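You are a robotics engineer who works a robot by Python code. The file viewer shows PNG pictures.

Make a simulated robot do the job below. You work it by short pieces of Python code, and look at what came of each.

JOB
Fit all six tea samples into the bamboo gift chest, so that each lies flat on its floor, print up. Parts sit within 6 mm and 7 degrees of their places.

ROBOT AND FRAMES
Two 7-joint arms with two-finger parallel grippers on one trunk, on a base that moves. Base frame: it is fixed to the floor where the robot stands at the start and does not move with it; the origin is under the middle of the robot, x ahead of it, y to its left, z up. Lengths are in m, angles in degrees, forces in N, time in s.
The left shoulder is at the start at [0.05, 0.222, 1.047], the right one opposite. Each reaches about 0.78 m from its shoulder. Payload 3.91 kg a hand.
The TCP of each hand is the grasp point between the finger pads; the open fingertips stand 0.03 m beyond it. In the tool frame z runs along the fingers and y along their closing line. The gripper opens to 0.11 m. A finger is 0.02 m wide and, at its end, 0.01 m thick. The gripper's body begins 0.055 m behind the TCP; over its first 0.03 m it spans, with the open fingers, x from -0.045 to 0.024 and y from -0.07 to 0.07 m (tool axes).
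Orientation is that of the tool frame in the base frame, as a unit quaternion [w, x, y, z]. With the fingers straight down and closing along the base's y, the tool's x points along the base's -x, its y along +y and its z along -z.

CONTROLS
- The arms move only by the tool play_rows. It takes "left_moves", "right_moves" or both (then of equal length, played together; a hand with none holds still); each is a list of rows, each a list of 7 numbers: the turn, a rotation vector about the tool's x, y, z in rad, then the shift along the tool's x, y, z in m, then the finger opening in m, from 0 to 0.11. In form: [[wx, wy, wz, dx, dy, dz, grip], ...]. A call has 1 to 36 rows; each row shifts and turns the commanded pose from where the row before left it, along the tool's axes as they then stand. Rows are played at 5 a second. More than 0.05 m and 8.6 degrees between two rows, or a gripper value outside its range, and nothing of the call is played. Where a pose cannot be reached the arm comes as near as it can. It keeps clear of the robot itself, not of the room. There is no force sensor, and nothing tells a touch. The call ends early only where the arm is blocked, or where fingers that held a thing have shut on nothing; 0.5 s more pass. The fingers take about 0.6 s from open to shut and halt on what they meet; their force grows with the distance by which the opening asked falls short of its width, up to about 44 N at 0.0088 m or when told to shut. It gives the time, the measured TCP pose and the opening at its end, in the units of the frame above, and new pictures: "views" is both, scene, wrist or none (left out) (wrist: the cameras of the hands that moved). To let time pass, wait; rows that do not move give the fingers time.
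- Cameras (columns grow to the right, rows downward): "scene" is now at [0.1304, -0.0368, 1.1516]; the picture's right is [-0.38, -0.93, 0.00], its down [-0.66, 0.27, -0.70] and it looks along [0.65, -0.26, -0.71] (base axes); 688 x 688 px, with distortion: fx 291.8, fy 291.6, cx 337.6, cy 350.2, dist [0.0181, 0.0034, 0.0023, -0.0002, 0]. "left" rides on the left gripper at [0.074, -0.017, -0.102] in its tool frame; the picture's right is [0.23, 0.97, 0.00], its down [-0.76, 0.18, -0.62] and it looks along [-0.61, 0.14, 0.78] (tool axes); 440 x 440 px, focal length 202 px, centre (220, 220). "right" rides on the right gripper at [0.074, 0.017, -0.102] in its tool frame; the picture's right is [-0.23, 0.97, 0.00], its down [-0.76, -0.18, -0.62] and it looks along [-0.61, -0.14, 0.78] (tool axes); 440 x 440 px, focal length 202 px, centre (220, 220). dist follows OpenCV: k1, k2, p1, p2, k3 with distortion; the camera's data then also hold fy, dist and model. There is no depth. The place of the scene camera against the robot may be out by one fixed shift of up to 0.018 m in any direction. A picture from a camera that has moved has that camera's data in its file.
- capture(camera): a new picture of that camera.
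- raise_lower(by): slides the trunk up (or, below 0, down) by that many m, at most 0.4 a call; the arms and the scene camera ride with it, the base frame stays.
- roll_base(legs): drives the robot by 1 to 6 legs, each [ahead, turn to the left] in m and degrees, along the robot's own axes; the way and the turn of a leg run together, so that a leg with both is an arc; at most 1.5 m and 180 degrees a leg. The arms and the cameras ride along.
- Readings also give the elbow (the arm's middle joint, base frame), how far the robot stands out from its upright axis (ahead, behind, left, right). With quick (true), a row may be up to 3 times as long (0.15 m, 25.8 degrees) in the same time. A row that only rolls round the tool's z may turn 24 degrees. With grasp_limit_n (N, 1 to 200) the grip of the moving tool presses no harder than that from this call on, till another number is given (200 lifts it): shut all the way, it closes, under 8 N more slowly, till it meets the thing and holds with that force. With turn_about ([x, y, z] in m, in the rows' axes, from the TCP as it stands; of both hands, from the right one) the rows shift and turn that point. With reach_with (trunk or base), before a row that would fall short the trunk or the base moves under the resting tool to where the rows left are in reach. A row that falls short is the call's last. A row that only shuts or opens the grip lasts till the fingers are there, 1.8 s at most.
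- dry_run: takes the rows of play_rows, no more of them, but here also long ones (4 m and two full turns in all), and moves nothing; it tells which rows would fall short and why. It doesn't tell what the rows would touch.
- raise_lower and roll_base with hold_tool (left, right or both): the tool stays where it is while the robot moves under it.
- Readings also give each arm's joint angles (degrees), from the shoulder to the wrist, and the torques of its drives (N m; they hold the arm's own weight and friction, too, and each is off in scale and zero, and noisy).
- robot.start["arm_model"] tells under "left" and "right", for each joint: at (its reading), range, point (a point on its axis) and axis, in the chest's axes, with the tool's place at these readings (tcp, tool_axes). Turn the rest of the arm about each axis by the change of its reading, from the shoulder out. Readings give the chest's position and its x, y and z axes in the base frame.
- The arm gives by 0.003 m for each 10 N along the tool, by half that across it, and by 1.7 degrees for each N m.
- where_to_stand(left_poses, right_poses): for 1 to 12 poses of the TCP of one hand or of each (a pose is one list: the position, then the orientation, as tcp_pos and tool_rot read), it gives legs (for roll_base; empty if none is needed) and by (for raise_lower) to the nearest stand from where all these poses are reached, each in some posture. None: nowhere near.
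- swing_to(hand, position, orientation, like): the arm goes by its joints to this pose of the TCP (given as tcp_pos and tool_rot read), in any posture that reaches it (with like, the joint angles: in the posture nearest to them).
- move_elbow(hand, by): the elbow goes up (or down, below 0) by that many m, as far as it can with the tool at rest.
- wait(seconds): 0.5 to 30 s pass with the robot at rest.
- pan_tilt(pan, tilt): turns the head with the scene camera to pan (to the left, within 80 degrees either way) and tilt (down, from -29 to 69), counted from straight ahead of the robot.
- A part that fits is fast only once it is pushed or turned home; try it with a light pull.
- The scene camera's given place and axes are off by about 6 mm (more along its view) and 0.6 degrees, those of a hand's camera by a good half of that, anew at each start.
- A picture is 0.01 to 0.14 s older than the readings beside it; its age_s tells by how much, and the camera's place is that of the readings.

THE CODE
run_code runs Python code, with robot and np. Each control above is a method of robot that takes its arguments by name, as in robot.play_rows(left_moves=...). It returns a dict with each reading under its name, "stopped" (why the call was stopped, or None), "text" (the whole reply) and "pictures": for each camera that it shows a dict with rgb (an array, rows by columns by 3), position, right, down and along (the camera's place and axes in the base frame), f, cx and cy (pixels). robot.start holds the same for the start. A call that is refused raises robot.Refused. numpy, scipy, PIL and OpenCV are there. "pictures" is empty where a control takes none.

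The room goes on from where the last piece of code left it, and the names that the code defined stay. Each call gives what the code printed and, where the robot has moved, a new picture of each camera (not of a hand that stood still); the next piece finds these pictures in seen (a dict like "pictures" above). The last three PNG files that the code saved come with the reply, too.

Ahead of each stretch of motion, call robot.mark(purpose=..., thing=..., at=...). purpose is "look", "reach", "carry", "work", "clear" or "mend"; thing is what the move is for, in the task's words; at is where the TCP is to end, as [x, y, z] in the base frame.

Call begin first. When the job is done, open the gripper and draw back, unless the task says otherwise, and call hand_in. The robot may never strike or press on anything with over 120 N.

Request:
begin()

```text
The code runs in /workdir/runs/start0.
t: 0.0
left_tcp_pos: [0.3406, 0.0102, 1.0886]
left_tool_rot: [0.0, 0.0, 1.0, 0.0]
left_grip_width: 0.1104
left_joint angles: [110.4, 13.3, -68.2, 94.4, -66.2, 113.3, -90.0]
left_joint torques: [10.5, 1.07, 3.93, -1.48, -0.14, 0.01, 0.03]
left_elbow: [0.3248, 0.2726, 1.1589]
right_tcp_pos: [0.2974, -0.2733, 1.0681]
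right_tool_rot: [0.0, 0.001, 1.0, -0.001]
right_grip_width: 0.1101
right_joint angles: [-6.3, 123.6, 37.3, 119.5, -46.7, 95.1, -135.1]
right_joint torques: [5.84, 6.31, 3.8, -3.95, 0.02, 0.02, -0.08]
right_elbow: [0.085, -0.4618, 1.2202]
trunk travel left (down, up): [-0.289, 0.194]
robot x, y, heading: [0.0032, 0.0007, -0.2]
stands out: [0.396, 0.293, 0.335, 0.537]
chest position: [0.0, -0.0007, 1.0462]
chest axes: [[1.0, 0.0, 0.0], [0.0, 1.0, 0.0], [0.0, 0.0, 1.0]]
head pan, tilt: [-22.2, 45.6]
at 0 s; pictures: scene, right, left
```

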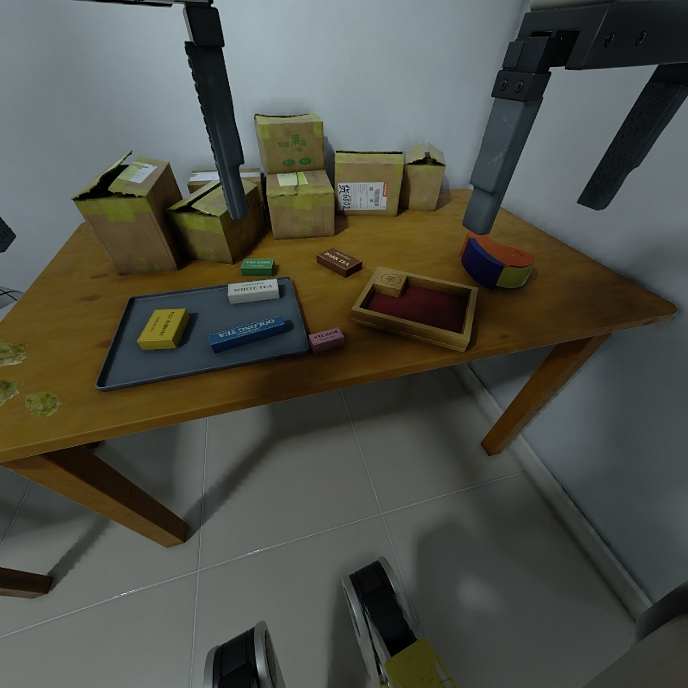

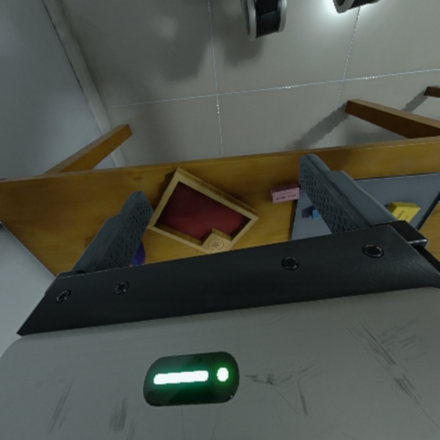

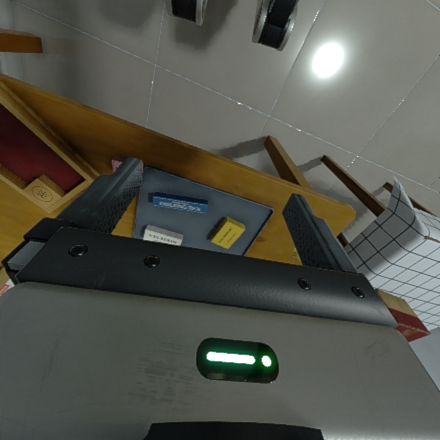

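```python
import numpy as np, cv2, os, pickle
from PIL import Image
print(robot.start.keys())
for k,v in robot.start['pictures'].items():
    print(k,{a:b for a,b in v.items() if a!='rgb'})
print(robot.start['arm_model'])
def crop(p,box,s,name):
    im=Image.fromarray(p['rgb'] if isinstance(p,dict) else p).crop(box)
    im=im.resize((im.width*s,im.height*s),Image.BICUBIC); im.save(name)
P0=robot.start['pictures']
crop(P0['scene'],(90,230,500,410),3,'a.png')
crop(P0['right'],(130,150,440,280),4,'b.png')
crop(P0['left'],(0,70,300,270),4,'c.png')
print(os.getcwd())
```

```text
dict_keys(['stopped', 'text', 't', 'left_tcp_pos', 'left_tool_rot', 'left_grip_width', 'left_joint angles', 'left_joint torques', 'left_elbow', 'right_tcp_pos', 'right_tool_rot', 'right_grip_width', 'right_joint angles', 'right_joint torques', 'right_elbow', 'trunk travel left (down, up)', 'robot x, y, heading', 'stands out', 'chest position', 'chest axes', 'head pan, tilt', 'pictures', 'arm_model'])
scene {'position': array([ 0.1304, -0.0368,  1.1516]), 'right': array([-0.3772, -0.9261,  0.    ]), 'down': array([-0.6612,  0.2693, -0.7002]), 'along': array([ 0.6484, -0.2641, -0.714 ]), 'f': 291.8, 'cx': 337.6, 'cy': 350.2, 'fy': 291.6, 'dist': array([ 0.0181,  0.0034,  0.0023, -0.0002,  0.    ]), 'model': 'radial', 'age_s': 0.026}
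right {'position': array([ 0.2228, -0.2553,  1.1702]), 'right': array([2.290e-01, 9.734e-01, 5.000e-04]), 'down': array([ 0.7606, -0.1792,  0.624 ]), 'along': array([ 0.6076, -0.1425, -0.7814]), 'f': 202.1, 'cx': 220.0, 'cy': 220.0, 'age_s': 0.049}
left {'position': array([ 0.2673, -0.0071,  1.1906]), 'right': array([-0.2271,  0.9739, -0.0011]), 'down': array([0.7623, 0.1784, 0.6222]), 'along': array([ 0.6062,  0.1405, -0.7828]), 'f': 202.1, 'cx': 220.0, 'cy': 220.0, 'age_s': 0.04}
{'left': {'at': [110.45, 13.26, -68.19, 94.37, -66.15, 113.27, -90.03], 'range': [[-66.0, 170.0], [-23.0, 147.0], [-147.0, 147.0], [2.0, 144.0], [-164.0, 164.0], [-115.0, 115.0], [-172.0, 172.0]], 'point': [[0.05, 0.1578, 0.0], [0.05, 0.2222, 0.0], [0.1314, 0.2427, 0.0304], [0.3228, 0.2724, 0.1097], [0.3411, 0.191, 0.1535], [0.3411, 0.0111, 0.231], [0.3411, 0.0111, 0.176]], 'axis': [[0.0, -1.0, 0.0], [-0.3494, 0.0, 0.937], [-0.912, -0.2294, -0.3401], [0.4042, -0.3616, -0.8401], [-0.0001, 0.9185, -0.3954], [1.0, 0.0001, -0.0001], [0.0001, 0.0004, 1.0]], 'slides': [False, False, False, False, False, False, False], 'tcp': [0.3411, 0.011, 0.041], 'tool_axes': [[-1.0, 0.0005, 0.0001], [0.0005, 1.0, -0.0004], [-0.0001, -0.0004, -1.0]]}, 'right': {'at': [-6.27, 123.61, 37.33, 119.52, -46.68, 95.11, -135.07], 'range': [[-66.0, 170.0], [-23.0, 147.0], [-147.0, 147.0], [2.0, 144.0], [-164.0, 164.0], [-115.0, 115.0], [-172.0, 172.0]], 'point': [[0.05, -0.1578, 0.0], [0.05, -0.2222, 0.0], [0.0554, -0.2966, 0.0491], [0.0849, -0.4634, 0.172], [0.1593, -0.4098, 0.194], [0.2976, -0.2723, 0.2117], [0.2976, -0.2722, 0.1567]], 'axis': [[0.0, -1.0, 0.0], [-0.994, 0.0, 0.1092], [0.0604, -0.8329, 0.5502], [-0.5305, 0.4401, 0.7245], [0.706, 0.7025, 0.0902], [-0.7054, 0.7088, -0.0001], [0.0008, 0.0008, -1.0]], 'slides':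 [False, False, False, False, False, False, False], 'tcp': [0.2977, -0.2721, 0.0217], 'tool_axes': [[-1.0, 0.0012, -0.0008], [0.0012, 1.0, 0.0008], [0.0008, 0.0008, -1.0]]}}
/workdir/runs/start0
at 0 s; pictures: a.png, b.png, c.png
```

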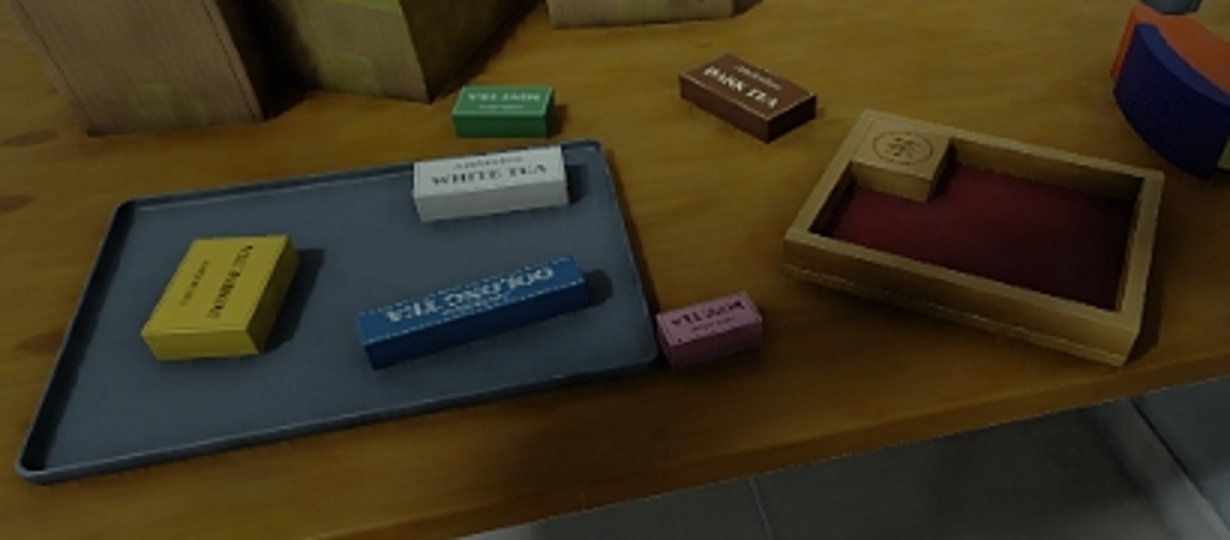

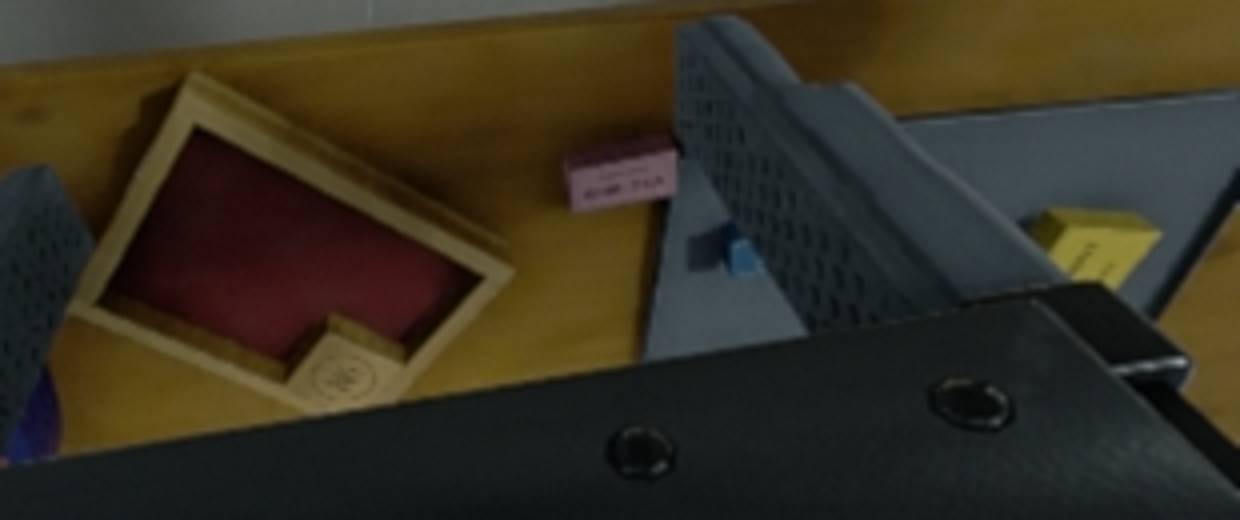

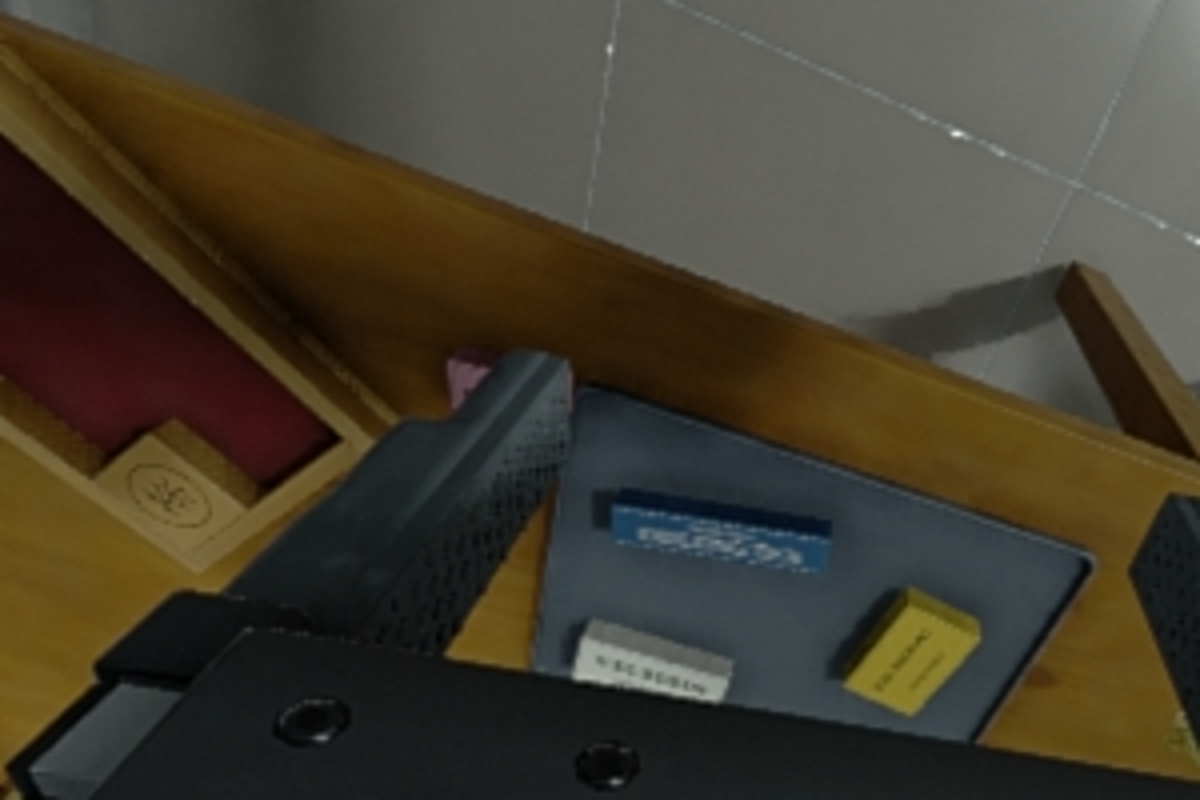

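```python
from PIL import ImageDraw
def ray(p,u,v):
    if 'dist' in p:
        K=np.array([[p['f'],0,p['cx']],[0,p['fy'],p['cy']],[0,0,1]])
        x,y=cv2.undistortPoints(np.array([[[u,v]]],float),K,np.array(p['dist'],float))[0,0]
    else: x,y=(u-p['cx'])/p['f'],(v-p['cy'])/p['f']
    d=x*np.array(p['right'])+y*np.array(p['down'])+np.array(p['along'])
    return np.array(p['position']),d/np.linalg.norm(d)
def proj(p,X):
    X=np.atleast_2d(X)-np.array(p['position'])
    x=X@p['right']/(X@p['along']); y=X@p['down']/(X@p['along'])
    if 'dist' in p:
        k1,k2,p1,p2,k3=p['dist']; r2=x*x+y*y; s=1+k1*r2+k2*r2**2+k3*r2**3
        x,y=x*s+2*p1*x*y+p2*(r2+2*x*x), y*s+p1*(r2+2*y*y)+2*p2*x*y
    return np.c_[p['f']*x+p['cx'],p.get('fy',p['f'])*y+p['cy']]
def onz(p,u,v,z):
    o,d=ray(p,u,v); return o+d*(z-o[2])/d[2]
def tri(obs):
    A=np.zeros((3,3));b=np.zeros(3);R=[]
    for p,u,v in obs:
        o,d=ray(p,u,v);M=np.eye(3)-np.outer(d,d);A+=M;b+=M@o;R.append((o,M))
    X=np.linalg.solve(A,b); return X,[np.linalg.norm(M@(X-o)) for o,M in R]
def zoom(p,box,s,name=None,gamma=0.7,step=10,lines=None):
    a=p['rgb'] if isinstance(p,dict) else p
    a=(255*(a/255.)**gamma).astype(np.uint8)
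    im=Image.fromarray(a).crop(box); im=im.resize((im.width*s,im.height*s),Image.BICUBIC)
    d=ImageDraw.Draw(im)
    for u in range(-(-box[0]//step)*step,box[2],step):
        x=(u-box[0]+.5)*s; d.line([x,0,x,6],fill='white'); d.text((x-8,7),str(u),fill='white')
    for v in range(-(-box[1]//step)*step,box[3],step):
        y=(v-box[1]+.5)*s; d.line([0,y,6,y],fill='white'); d.text((8,y-5),str(v),fill='white')
    if lines:
        for L,col in lines:
            uv=proj(p,L); d.line([((u-box[0]+.5)*s,(v-box[1]+.5)*s) for u,v in uv],fill=col)
    if name: im.save(name)
    return im
zoom(P0['scene'],(340,255,490,360),8,'a.png')
zoom(P0['right'],(140,160,310,260),7,'b.png')
zoom(P0['scene'],(200,240,370,360),7,'c.png')
```

```text
at 0 s; pictures: a.png, b.png, c.png
```

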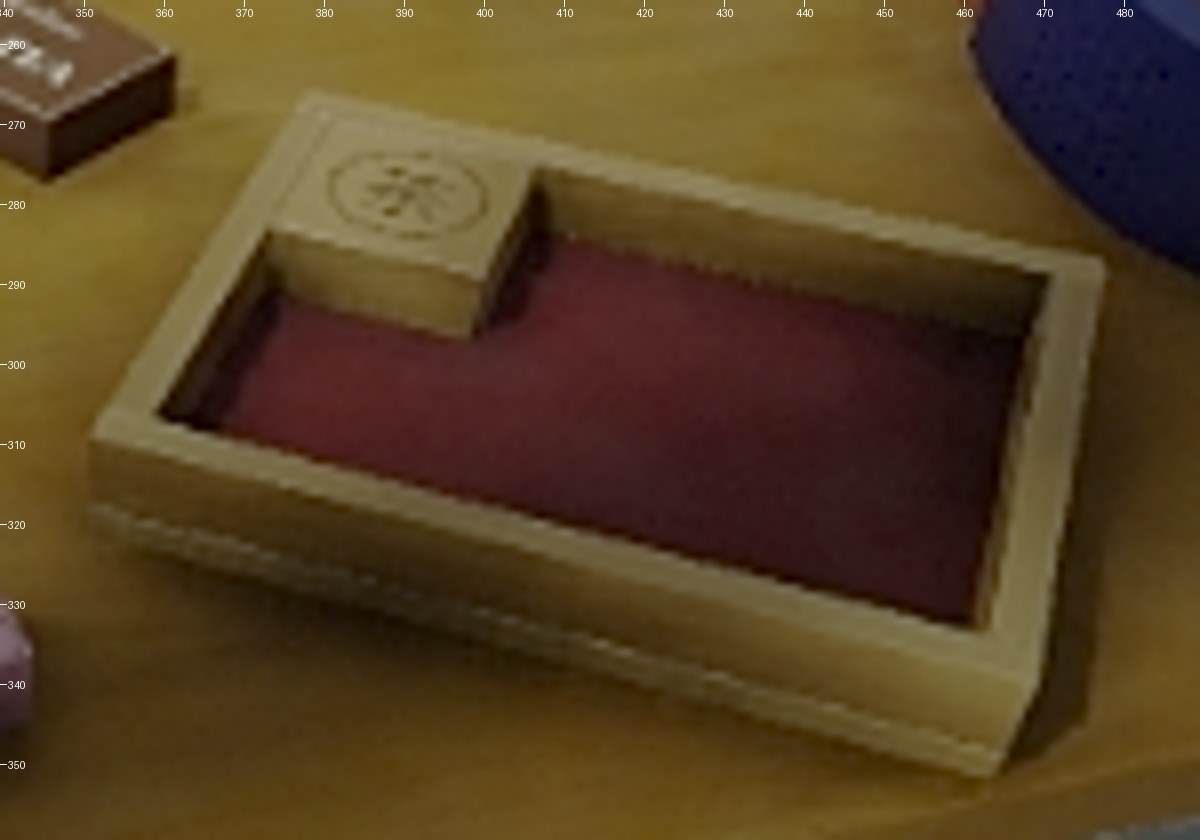

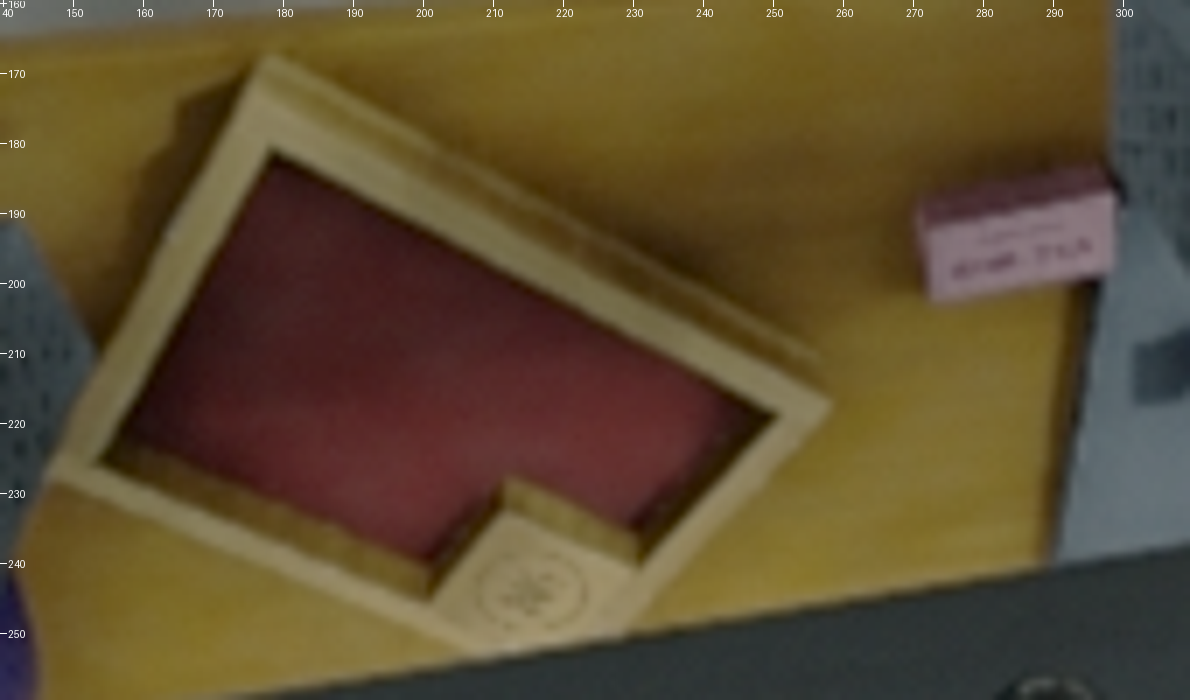

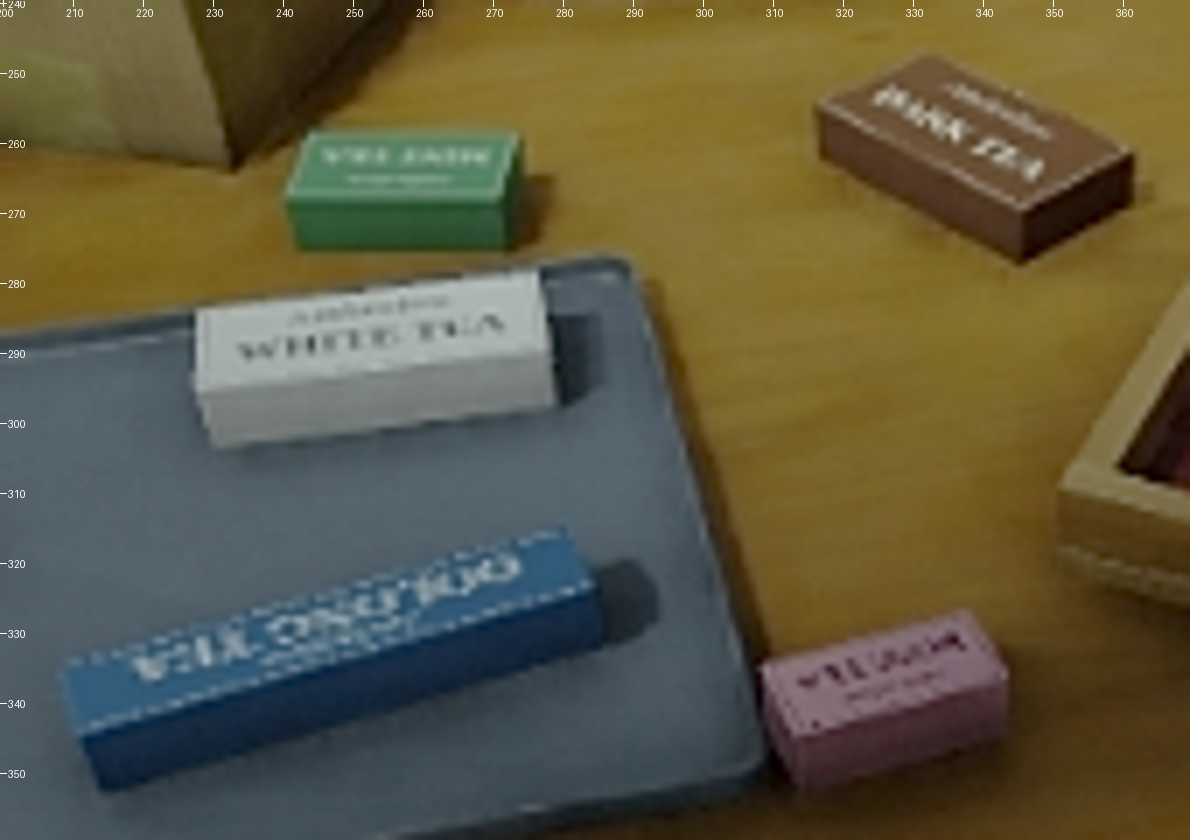

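```python
def zz(box,s): return lambda x,y:(box[0]+x/s-.5,box[1]+y/s-.5)
A=zz((340,255),8);B=zz((140,160),7);C=zz((200,240),7)
S,Rr,Lf=P0['scene'],P0['right'],P0['left']
for n,a,b in [('in NL',A(157,414),B(779,414)),('in NR',A(987,634),B(272,148)),('in FR',A(1050,274),B(98,463)),('blk',A(480,281),B(508,510)),('blkL',A(270,230),B(638,565)),('blkF',A(537,167),B(428,600)),('outNL',A(91,437),B(832,403)),('pink FR',C(968,610),B(930,302)),('pinkFL',C(761,661),B(1113,270)),('pinkNR',C(1010,675),B(922,228))]:
    X,e=tri([(S,*a),(Rr,*b)]); print(n,X.round(4),np.round(e,4))
zoom(P0['scene'],(90,280,240,400),8,'a.png')
zoom(P0['left'],(130,170,280,260),8,'b.png')
zoom(P0['left'],(0,130,140,230),8,'c.png')
```

```text
in NL [ 0.527  -0.2486  0.8071] [0.0082 0.0082]
in NR [ 0.3889 -0.3756  0.8142] [0.0036 0.0036]
in FR [ 0.48   -0.4661  0.8237] [0.0058 0.0058]
blk [ 0.5433 -0.3459  0.8109] [0.0072 0.0072]
blkL [ 0.5819 -0.3069  0.8107] [0.0089 0.0089]
blkF [ 0.5772 -0.3837  0.8148] [0.0086 0.0086]
outNL [ 0.5273 -0.2311  0.8054] [0.0077 0.0077]
pink FR [ 0.5039 -0.1948  0.7921] [0.0077 0.0077]
pinkFL [ 0.5042 -0.1374  0.7931] [0.0078 0.0078]
pinkNR [ 0.4753 -0.1951  0.7928] [0.0081 0.0081]
at 0 s; pictures: a.png, b.png, c.png
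```

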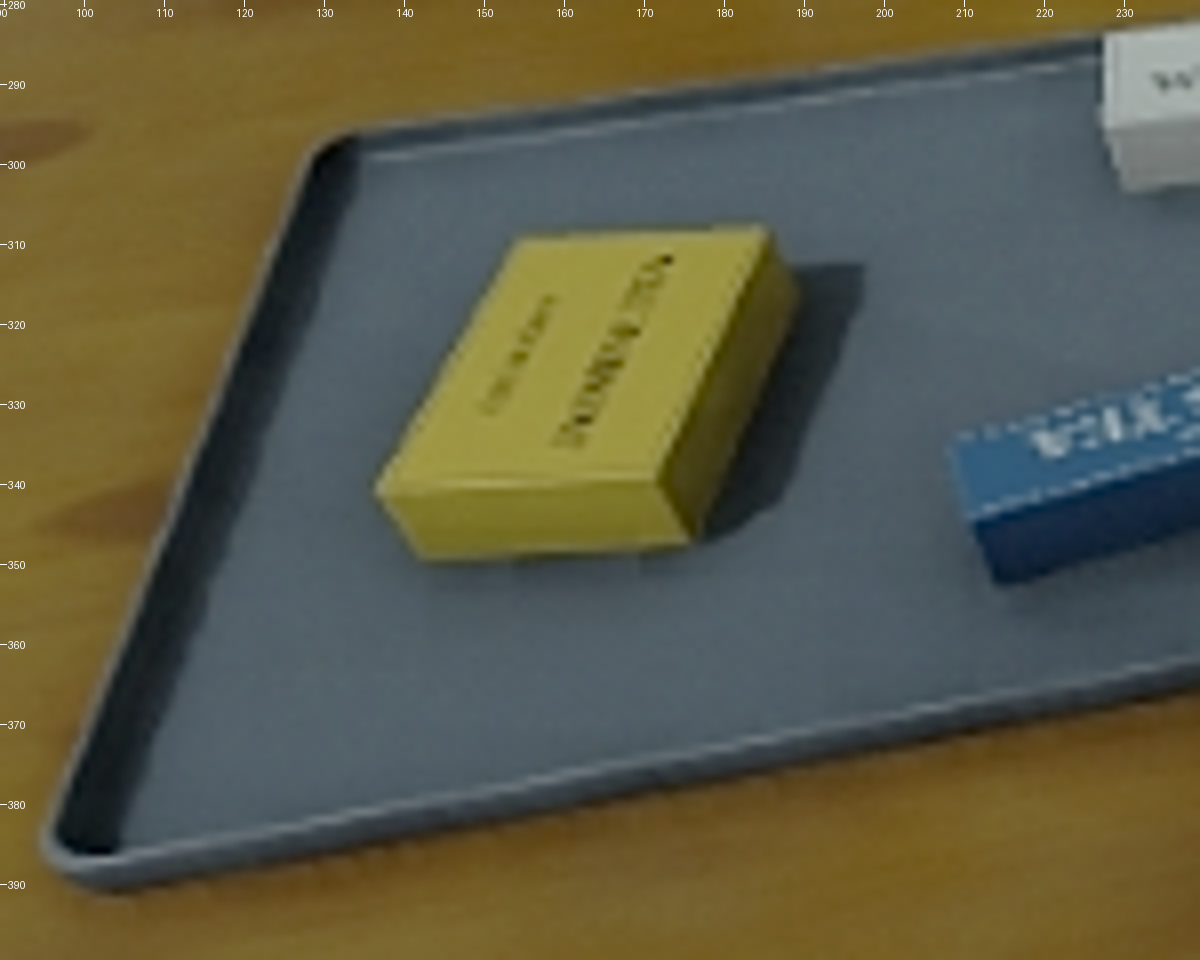

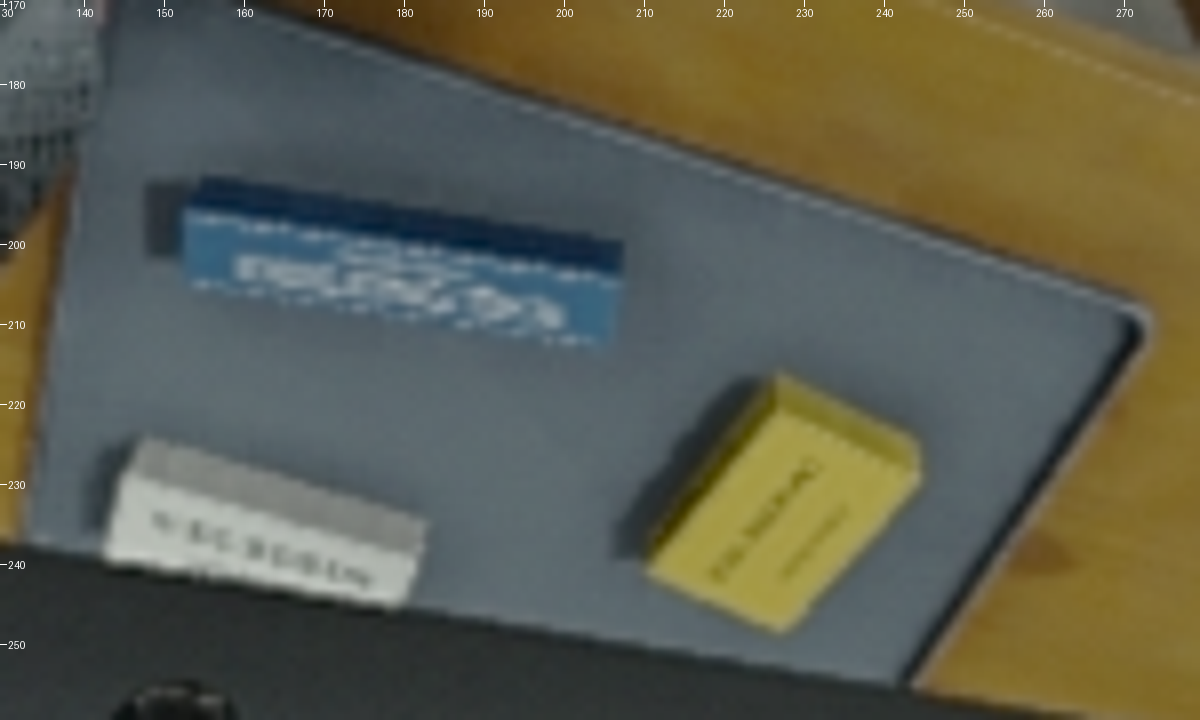

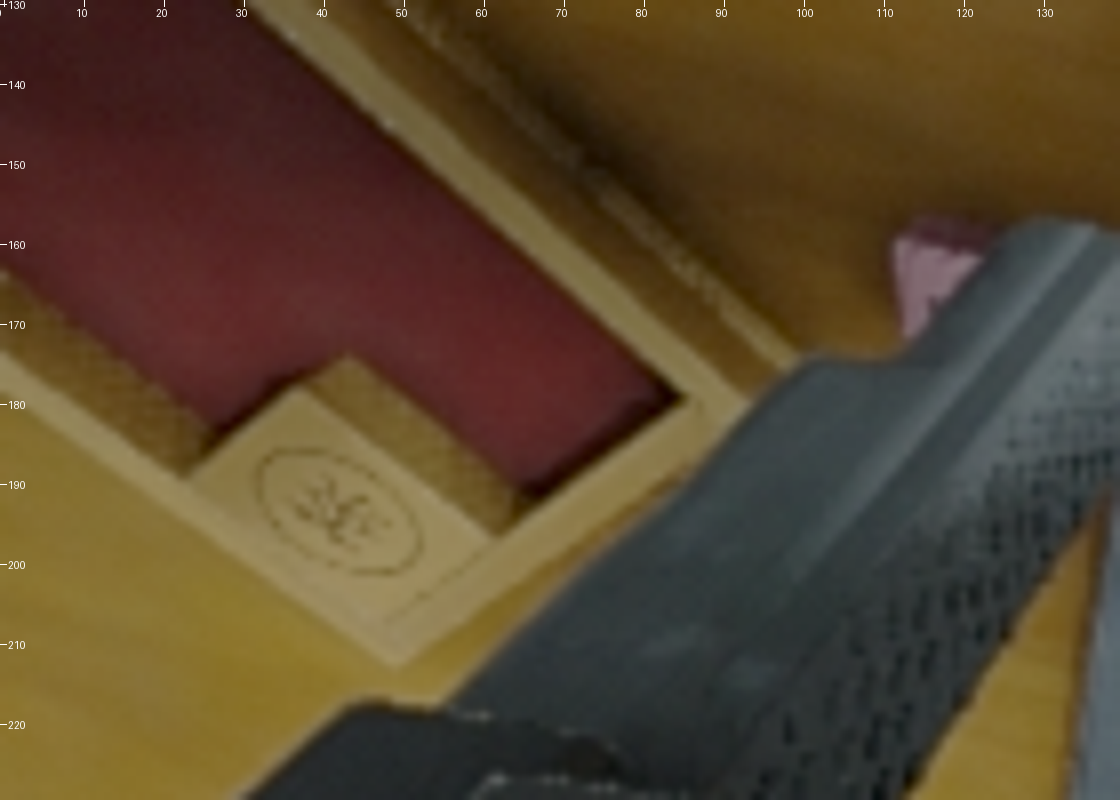

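```python
from scipy.spatial.transform import Rotation as Rot
from scipy.optimize import least_squares
D=zz((90,280),8);E=zz((130,170),8);F=zz((0,130),8)
PICS={'S0':(S,'scene'),'R0':(Rr,'right'),'L0':(Lf,'left')}
def corr(p,c):
    M=np.c_[p['right'],p['down'],p['along']]
    U,_,Vt=np.linalg.svd(M);M=U@Vt
    M2=M@Rot.from_rotvec(c[3:6]).as_matrix()
    q=dict(p);q['position']=p['position']+M@c[:3];q['right'],q['down'],q['along']=M2.T
    return q
# observations: pic, object, (sx,sy,top) ; box axis x = long
OBS=[]
def ob(pic,obj,key,uv,w=1): OBS.append((pic,obj,key,np.array(uv),w))
# chest frame: origin inner near-left corner NL, u toward NR, v toward far
for k,a in [('NL',A(157,414)),('NR',A(987,634)),('FR',A(1050,274)),('B',A(480,281)),('BL',A(270,230)),('BF',A(537,167)),('oNL',A(91,437)),('oFL',A(311,89)),('oFR',A(1107,259)),('oNR',A(1035,688)),('Bf',A(471,339)),('BLf',A(275,290))]: ob('S0','chest',k,a)
for k,a in [('NL',B(779,414)),('NR',B(272,148)),('FR',B(98,463)),('B',B(508,510)),('BL',B(638,565)),('BF',B(428,600)),('oNL',B(832,403)),('oFR',B(45,478)),('Bf',B(508,474))]: ob('R0','chest',k,a)
for k,a in [('NL',F(686,399)),('B',F(298,386)),('BL',F(500,539)),('BF',F(185,477)),('oFL',F(396,669)),('Bf',F(347,352))]: ob('L0','chest',k,a)
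# boxes whose long axis points left(+y): key (l,s,top): l=+1 left end; s=+1 => toward robot (long axis rotated +90)
for k,a in [((-1,-1,1),C(968,610)),((1,-1,1),C(761,661)),((-1,1,1),C(1010,675)),((1,1,1),C(792,736)),((1,1,0),C(800,789)),((-1,1,0),C(1008,733))]: ob('S0','pink',k,a)
for k,a in [((-1,-1,1),B(930,303)),((1,-1,1),B(1114,270)),((-1,1,1),B(922,228)),((1,1,1),B(1116,191))]: ob('R0','pink',k,a)
ob('L0','pink',(-1,1,1),F(892,236))
for k,a in [((-1,-1,1),C(565,526)),((1,-1,1),C(59,661)),((-1,1,1),C(596,584)),((1,1,1),C(78,735)),((1,1,0),C(103,793)),((-1,1,0),C(604,640))]: ob('S0','blue',k,a)
for k,a in [((-1,-1,1),E(185,285)),((1,-1,1),E(612,349)),((-1,1,1),E(183,208)),((1,1,1),E(621,275)),((1,1,0),E(624,241)),((-1,1,0),E(203,176))]: ob('L0','blue',k,a)
for k,a in [((-1,-1,1),C(538,270)),((1,-1,1),C(196,310)),((-1,1,1),C(550,346)),((1,1,1),C(195,391)),((1,1,0),C(213,448)),((-1,1,0),C(558,404))]: ob('S0','white',k,a)
for k,a in [((-1,1,1),E(123,470)),((1,1,1),E(421,556)),((1,1,0),E(429,521)),((-1,1,0),E(143,435))]: ob('L0','white',k,a)
for k,a in [((-1,-1,1),C(522,132)),((1,-1,1),C(311,130)),((-1,1,1),C(502,199)),((1,1,1),C(284,196)),((1,1,0),C(298,250)),((-1,1,0),C(510,251))]: ob('S0','green',k,a)
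for k,a in [((-1,-1,1),C(1134,151)),((1,-1,1),C(927,53)),((-1,1,1),C(1023,210)),((1,1,1),C(815,105)),((1,1,0),C(820,156)),((-1,1,0),C(1022,264)),((-1,-1,0),C(1133,203))]: ob('S0','brown',k,a)
# yellow long axis pointing away (+x): s=+1 left
for k,a in [((1,1,1),D(517,237)),((1,-1,1),D(766,226)),((-1,-1,1),D(656,478)),((-1,1,1),D(375,490)),((-1,1,0),D(421,561)),((-1,-1,0),D(694,544)),((1,-1,0),D(801,291))]: ob('S0','yellow',k,a)
for k,a in [((1,1,1),E(782,636)),((1,-1,1),E(645,573)),((-1,-1,1),E(781,408)),((-1,1,1),E(923,476)),((-1,1,0),E(917,440)),((-1,-1,0),E(779,371))]: ob('L0','yellow',k,a)
par={'c_scene':np.zeros(6),'c_right':np.zeros(6),'c_left':np.zeros(6),'zt':np.array([.77]),'ztray':np.array([.003]),'h':np.array([.02]),
 'chest':np.array([.527,-.249,np.radians(-137),.19,.13,.055,.055,.012,.81,.785]),
 'pink':np.array([.49,-.165,1.57,.058,.029]),'blue':np.array([.53,-.05,1.57,.13,.029]),'white':np.array([.63,-.07,1.3,.1,.04]),'green':np.array([.72,-.1,1.2,.07,.04]),'brown':np.array([.67,-.26,.4,.09,.05]),'yellow':np.array([.58,.07,-.4,.09,.06])}
def chestpt(c,u,v,z):
    eu=np.array([np.cos(c[2]),np.sin(c[2])]);ev=np.array([-eu[1],eu[0]])
    return np.r_[c[:2]+u*eu+v*ev,z]
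def model(par,obj,key):
    if obj=='chest':
        c=par['chest'];L,W,bu,bv,t,zr,zf=c[3:]
        T={'NL':(0,0,zr),'NR':(L,0,zr),'FR':(L,W,zr),'B':(bu,W-bv,zr),'BL':(0,W-bv,zr),'BF':(bu,W,zr),'oNL':(-t,-t,zr),'oFL':(-t,W+t,zr),'oFR':(L+t,W+t,zr),'oNR':(L+t,-t,zr),'Bf':(bu,W-bv,zf),'BLf':(0,W-bv,zf),'BFf':(bu,W,zf),'FRf':(L,W,zf),'NRf':(L,0,zf),'NLf':(0,0,zf)}
        return chestpt(c,*T[key])
    b=par[obj];z=par['zt'][0]+(par['ztray'][0] if obj in('blue','white','yellow') else 0)+key[2]*par['h'][0]
    return chestpt(b,key[0]*b[3]/2,key[1]*b[4]/2,z)
def fit(par,verbose=True):
    ks=list(par);sz=[len(par[k]) for k in ks]
    def un(x): return dict(zip(ks,np.split(x,np.cumsum(sz)[:-1])))
    def res(x):
        q=un(x);cams={n:corr(p,q['c_'+c]) for n,(p,c) in PICS.items()}
        r=[(proj(cams[pic],model(q,o,k))[0]-uv)*w/0.4 for pic,o,k,uv,w in OBS]
        r+=[q['c_scene']/np.r_[[.01]*3,[.008]*3],q['c_left']/np.r_[[.0025]*3,[.004]*3],q['c_right']/np.r_[[.0025]*3,[.004]*3],(q['ztray']-.003)/.002]
        return np.concatenate(r)
    s=least_squares(res,np.concatenate([par[k] for k in ks]),x_scale=.01,loss='soft_l1',f_scale=2)
    q=un(s.x);sd=un(np.sqrt(np.diag(np.linalg.pinv(s.jac.T@s.jac))))
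    if verbose:
        for k in ks: print(k,q[k].round(4),'+-',sd[k].round(4))
        print('rms',np.sqrt(np.mean(s.fun**2)))
        for i,o in enumerate(OBS):
            if np.abs(s.fun[2*i:2*i+2]).max()>2.5: print(o[:3],(s.fun[2*i:2*i+2]*.4).round(1))
    return q
np.set_printoptions(suppress=True,linewidth=160)
par=fit(par)
```

```text
c_scene [-0.0005  0.0081  0.0169 -0.0111  0.0074  0.0006] +- [0.0028 0.0034 0.0023 0.0036 0.0035 0.0028]
c_right [ 0.0002  0.0007  0.001  -0.0017 -0.0001  0.0033] +- [0.0025 0.0021 0.0021 0.0036 0.0037 0.0032]
c_left [ 0.0004 -0.0003 -0.002   0.0003  0.0004 -0.0037] +- [0.0024 0.0021 0.0022 0.0033 0.0032 0.0033]
zt [0.7561] +- [0.0075]
ztray [0.0042] +- [0.0017]
h [0.0202] +- [0.0005]
chest [ 0.5379 -0.2521 -2.3648  0.1926  0.148   0.0577  0.0599  0.013   0.7841  0.7652] +- [0.0056 0.0031 0.004  0.0033 0.0027 0.0011 0.0013 0.0004 0.0072 0.0075]
pink [ 0.4951 -0.1663  1.5569  0.0583  0.0287] +- [0.0048 0.0023 0.0104 0.0011 0.0009]
blue [ 0.5602 -0.0399  1.621   0.1311  0.0278] +- [0.0061 0.0026 0.0064 0.0024 0.0009]
white [ 0.6895 -0.0752  1.4086  0.1027  0.0432] +- [0.0083 0.0025 0.0093 0.0019 0.0016]
green [ 0.7901 -0.1052  1.1772  0.0721  0.0434] +- [0.0098 0.0026 0.0151 0.0015 0.0018]
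brown [ 0.7412 -0.2933  0.4039  0.1008  0.0555] +- [0.009  0.0039 0.0107 0.0021 0.0014]
yellow [ 0.6323  0.099  -0.3079  0.088   0.0573] +- [0.0073 0.0045 0.0068 0.0017 0.0011]
rms 0.6360346521793516
('S0', 'chest', 'BLf') [-1.3 -0.1]
at 0 s; pictures: none, as the robot has not moved
```

```python
pieces={'pink':(4,2),'blue':(9,2),'white':(7,3),'green':(5,3),'brown':(7,4),'yellow':(6,4)}
G=np.full((10,13),'.');G[6:,:4]='#'
sols=[]
def rec(left,pl):
    if not left: sols.append((G.copy(),dict(pl)));return
    v,u=np.argwhere(G=='.')[0]
    for n in left:
        for a,b in (pieces[n],pieces[n][::-1]):
            if u+a<=13 and v+b<=10 and (G[v:v+b,u:u+a]=='.').all():
                G[v:v+b,u:u+a]={'brown':'D'}.get(n,n[0].upper());pl[n]=(u,v,a,b);rec([m for m in left if m!=n],pl);del pl[n];G[v:v+b,u:u+a]='.'
rec(list(pieces),{})
for g,pl in sols: print('\n'.join(''.join(r) for r in g[::-1]));print(pl)
print(robot.start['text'])
```

```text
####PPWWWWWWW
####PPWWWWWWW
####PPWWWWWWW
####PPGGGDDDD
YYYYYYGGGDDDD
YYYYYYGGGDDDD
YYYYYYGGGDDDD
YYYYYYGGGDDDD
BBBBBBBBBDDDD
BBBBBBBBBDDDD
{'blue': (np.int64(0), np.int64(0), 9, 2), 'brown': (np.int64(9), np.int64(0), 4, 7), 'yellow': (np.int64(0), np.int64(2), 6, 4), 'green': (np.int64(6), np.int64(2), 3, 5), 'pink': (np.int64(4), np.int64(6), 2, 4), 'white': (np.int64(6), np.int64(7), 7, 3)}
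t: 0.0
left_tcp_pos: [0.3406, 0.0102, 1.0886]
left_tool_rot: [0.0, 0.0, 1.0, 0.0]
left_grip_width: 0.1104
left_joint angles: [110.4, 13.3, -68.2, 94.4, -66.2, 113.3, -90.0]
left_joint torques: [10.5, 1.07, 3.93, -1.48, -0.14, 0.01, 0.03]
left_elbow: [0.3248, 0.2726, 1.1589]
right_tcp_pos: [0.2974, -0.2733, 1.0681]
right_tool_rot: [0.0, 0.001, 1.0, -0.001]
right_grip_width: 0.1101
right_joint angles: [-6.3, 123.6, 37.3, 119.5, -46.7, 95.1, -135.1]
right_joint torques: [5.84, 6.31, 3.8, -3.95, 0.02, 0.02, -0.08]
right_elbow: [0.085, -0.4618, 1.2202]
trunk travel left (down, up): [-0.289, 0.194]
robot x, y, heading: [0.0032, 0.0007, -0.2]
stands out: [0.396, 0.293, 0.335, 0.537]
chest position: [0.0, -0.0007, 1.0462]
chest axes: [[1.0, 0.0, 0.0], [0.0, 1.0, 0.0], [0.0, 0.0, 1.0]]
head pan, tilt: [-22.2, 45.6]
at 0 s; pictures: none, as the robot has not moved
```

```python
Sc=corr(S,par['c_scene']);zt=par['zt'][0]
for n,uv in [('edge',(0,452)),('edge',(340,381)),('edge',(676,309)),('carton2 corner',(233,263)),('carton2 l',(190,258)),('carton2 r',(266,232)),('carton1',(178,270)),('carton1',(120,275)),('carton3',(274,239)),('carton3',(334,235)),('toy',(490,289)),('toy',(462,262))]:
    print(n,onz(Sc,*uv,zt).round(3))
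for n,uv in [('leg',(175,545)),('leg',(490,455))]: print(n,onz(Sc,*uv,0).round(3))
for n,uv in [('wheel',(235,630)),('wheel',(365,562))]: print(n,onz(Sc,*uv,0.1).round(3))
c2=onz(Sc,233,263,zt)
for h in (.08,.1,.12,.14): print(h,proj(Sc,c2+[0,0,h]))
def Rtool(psi): return Rot.from_euler('z',psi,degrees=True)*Rot.from_quat([0,1,0,0])
def wq(R): q=R.as_quat();return [q[3],q[0],q[1],q[2]]
def qR(q): return Rot.from_quat([q[1],q[2],q[3],q[0]])
LAY=sols[0][1]
psis={'blue':(-87,-135.5),'yellow':(-198,-135.5),'brown':(-157,-225.5),'white':(-99,-135.5),'pink':(-91,-45.5),'green':(-113,-45.5)}
poses=[]
for n,(a,b) in psis.items():
    u,v,du,dv=LAY[n]
    poses.append([*par[n][:2],.80]+wq(Rtool(a)));poses.append([*chestpt(par['chest'],(u+du/2)*.0148,(v+dv/2)*.0148,.815)]+wq(Rtool(b)))
poses=[[float(x) for x in p] for p in poses]
print(robot.where_to_stand(right_poses=poses)['text'])
zoom(S,(60,100,360,290),4,'a.png',step=20)
```

```text
edge [0.468 0.299 0.756]
edge [ 0.405 -0.156  0.756]
edge [ 0.32  -0.862  0.756]
carton2 corner [ 0.849 -0.053  0.756]
carton2 l [0.914 0.044 0.756]
carton2 r [ 0.992 -0.169  0.756]
carton1 [0.864 0.074 0.756]
carton1 [0.889 0.198 0.756]
carton3 [ 0.94  -0.179  0.756]
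carton3 [ 0.9   -0.346  0.756]
toy [ 0.518 -0.569  0.756]
toy [ 0.638 -0.588  0.756]
leg [0.531 0.362 0.   ]
leg [ 0.375 -0.802  0.   ]
wheel [0.246 0.19  0.1  ]
wheel [ 0.242 -0.173  0.1  ]
0.08 [[224.03338629 231.3614362 ]]
0.1 [[221.52962835 222.55929658]]
0.12 [[218.90509202 213.34807776]]
0.14 [[216.15025822 203.69689457]]
legs: [[0.0, 18.4], [0.2372, 0.0], [0.0, -18.4]]
by: 0.0
at 0 s; pictures: scene, a.png
```

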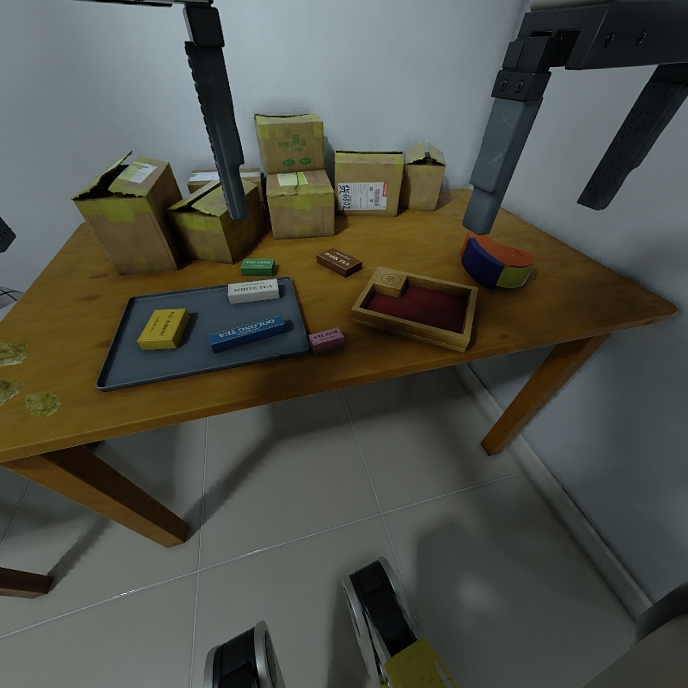

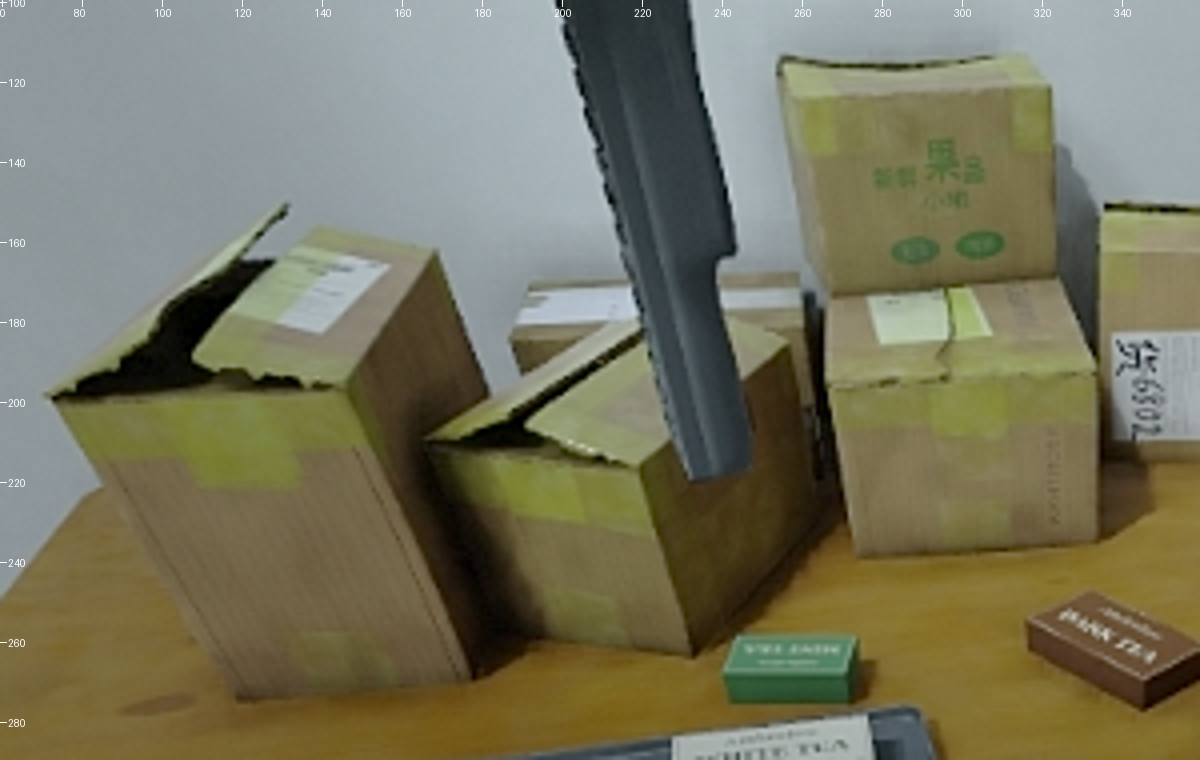

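```python
AM=robot.start['arm_model']
def fk(hand,q):
    m=AM[hand];R=np.eye(3);t=np.zeros(3);pts=[]
    for i in range(7):
        p=np.array(m['point'][i]);pts.append(R@p+t)
        Ri=Rot.from_rotvec(np.array(m['axis'][i])*np.radians(q[i]-m['at'][i])).as_matrix()
        t=t+R@(p-Ri@p);R=R@Ri
    return R@m['tcp']+t,R@np.array(m['tool_axes']).T,pts
def ik(hand,pos,R,q0):
    rg=np.array(AM[hand]['range'])
    def r(q):
        p,M,_=fk(hand,q);return np.r_[(p-pos)*1000,Rot.from_matrix(M@R.as_matrix().T).as_rotvec()*200,(q-q0)*.002, ((q-rg.mean(1))/(np.ptp(rg,axis=1)/2))**6*.2]
    s=least_squares(r,np.clip(q0,rg[:,0]+1,rg[:,1]-1),bounds=(rg[:,0],rg[:,1]));return s.x,np.linalg.norm(s.fun[:6])
psis={'blue':(-87,-135.5),'yellow':(-198,-135.5),'brown':(-157,-225.5),'white':(-99,-135.5),'pink':(-271,-225.5),'green':(-293,-225.5)}
for dx in (.20,):
  for n,(a,b) in psis.items():
    u,v,du,dv=LAY[n]
    for pos,ps in (([*par[n][:2],.80],a),(chestpt(par['chest'],(u+du/2)*.0148,(v+dv/2)*.0148,.815),b)):
        q0=np.array(AM['right']['at']);q0[6]=-160-ps
        q,e=ik('right',np.array(pos)-[dx,0,1.0462],Rtool(ps),q0);print(n,ps,q.round(0),round(e,2),(fk('right',q)[2][3]+[dx,0,1.0462]).round(2))
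for dx in (.18,.2,.22):
  for n,(a,b) in psis.items():
    u,v,du,dv=LAY[n]
    ps=[[*(par[n][:2]-[dx,0]),.80]+wq(Rtool(a)),[*(chestpt(par['chest'],(u+du/2)*.0148,(v+dv/2)*.0148,.815)-[dx,0,0])]+wq(Rtool(b))]
    print(dx,n,robot.where_to_stand(right_poses=[[float(x) for x in p] for p in ps])['text'].replace('\n',' '))
```

```text
blue -87 [-66. 147.  56. 123. -84.  52. -10.] 63.15 [ 0.49 -0.37  1.14]
blue -135.5 [-31. 110.  14. 133. -90.  65.   7.] 0.0 [ 0.32 -0.5   1.13]
yellow -198 [-66. 147.  59. 118. -82.  40.  97.] 177.48 [ 0.49 -0.37  1.14]
yellow -135.5 [-37. 118.  17. 122. -82.  59.  -1.] 0.0 [ 0.35 -0.48  1.15]
brown -157 [-66. 147.  34.  75. -55.  57.  -1.] 9.58 [ 0.49 -0.37  1.14]
brown -225.5 [  4. 123. -35. 131. -80.  47.  71.] 0.0 [ 0.26 -0.48  1.2 ]
white -99 [-66. 147.  52. 104. -76.  50. -20.] 76.14 [ 0.49 -0.37  1.14]
white -135.5 [-32.  82.  28. 114. -98.  90. -25.] 0.0 [ 0.25 -0.52  1.01]
pink -271 [-52. 147.  33. 134. -84.  45. 172.] 8.36 [ 0.46 -0.38  1.19]
pink -225.5 [-34. 113.  14. 112. -80.  63.  74.] 0.0 [ 0.33 -0.5   1.13]
green -293 [-66. 147.  49.  91. -70.  46. 160.] 108.33 [ 0.49 -0.37  1.14]
green -225.5 [ -8. 110. -12. 126. -85.  61.  80.] 0.0 [ 0.28 -0.5   1.14]
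0.18 blue legs: [] by: 0.0
0.18 yellow legs: [[0.075, 0.0]] by: 0.0
0.18 brown legs: [[0.075, 0.0]] by: 0.0
0.18 white legs: [[0.0, -90.0], [-0.075, 0.0], [0.0, 90.0]] by: 0.0
0.18 pink legs: [] by: 0.0
0.18 green legs: [[0.0, 26.6], [0.1677, 0.0], [0.0, -26.6]] by: 0.0
0.2 blue legs: [] by: 0.0
0.2 yellow legs: [[0.075, 0.0]] by: 0.0
0.2 brown legs: [[0.075, 0.0]] by: 0.0
0.2 white legs: [] by: 0.0
0.2 pink legs: [] by: 0.0
0.2 green legs: [[0.0, 45.0], [0.1061, 0.0], [0.0, -45.0]] by: 0.0
0.22 blue legs: [] by: 0.0
0.22 yellow legs: [[0.0, -90.0], [-0.075, 0.0], [0.0, 90.0]] by: 0.0
0.22 brown legs: [] by: 0.0
0.22 white legs: [] by: 0.0
0.22 pink legs: [] by: 0.0
0.22 green legs: [[0.075, 0.0]] by: 0.0
at 0 s; pictures: scene
```

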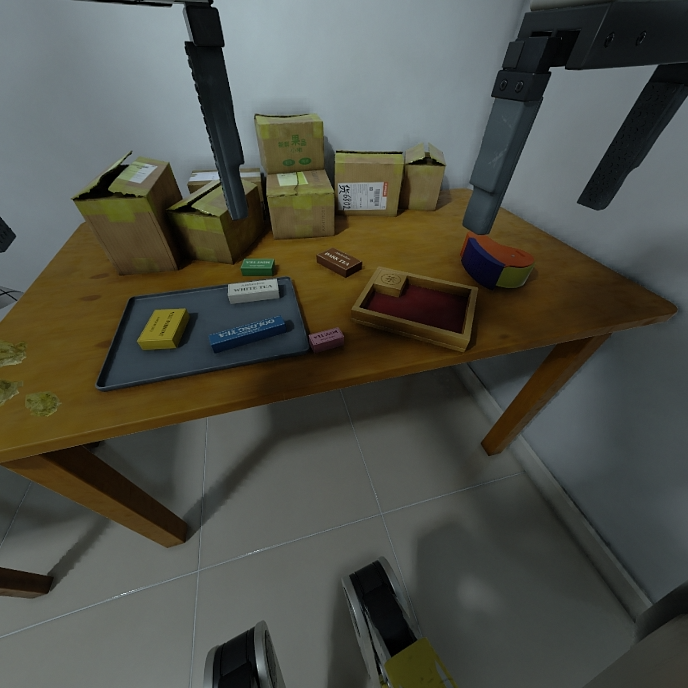

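```python
rng=np.random.default_rng(0)
rg=np.array(AM['right']['range'])
out=[]
for i in range(25):
    q,e=ik('right',np.array([*par['blue'][:2],.82])-[.23,0.04,1.0462],Rtool(-87),rng.uniform(rg[:,0],rg[:,1]))
    if e<.5: out.append(tuple(q.round(0))+tuple(fk('right',q)[2][3].round(2)))
print(np.array(sorted(out)))
```

```text
[[  57.     28.    -63.    123.     69.   -113.    171.      0.28   -0.34   -0.14]
 [  81.     33.    -88.    123.    -98.     91.     -4.      0.31   -0.37   -0.04]
 [  83.     33.    -90.    123.    -97.     90.     -3.      0.31   -0.37   -0.03]
 [  96.     32.   -104.    123.    -91.     78.     -3.      0.31   -0.36    0.02]
 [ 114.     25.   -123.    123.    -82.     60.     -4.      0.31   -0.33    0.1 ]
 [ 126.     16.   -135.    123.    109.    -46.    172.      0.29   -0.29    0.16]
 [ 130.     12.   -139.    123.    113.    -41.    169.      0.29   -0.27    0.18]]
at 0 s; pictures: none, as the robot has not moved
```

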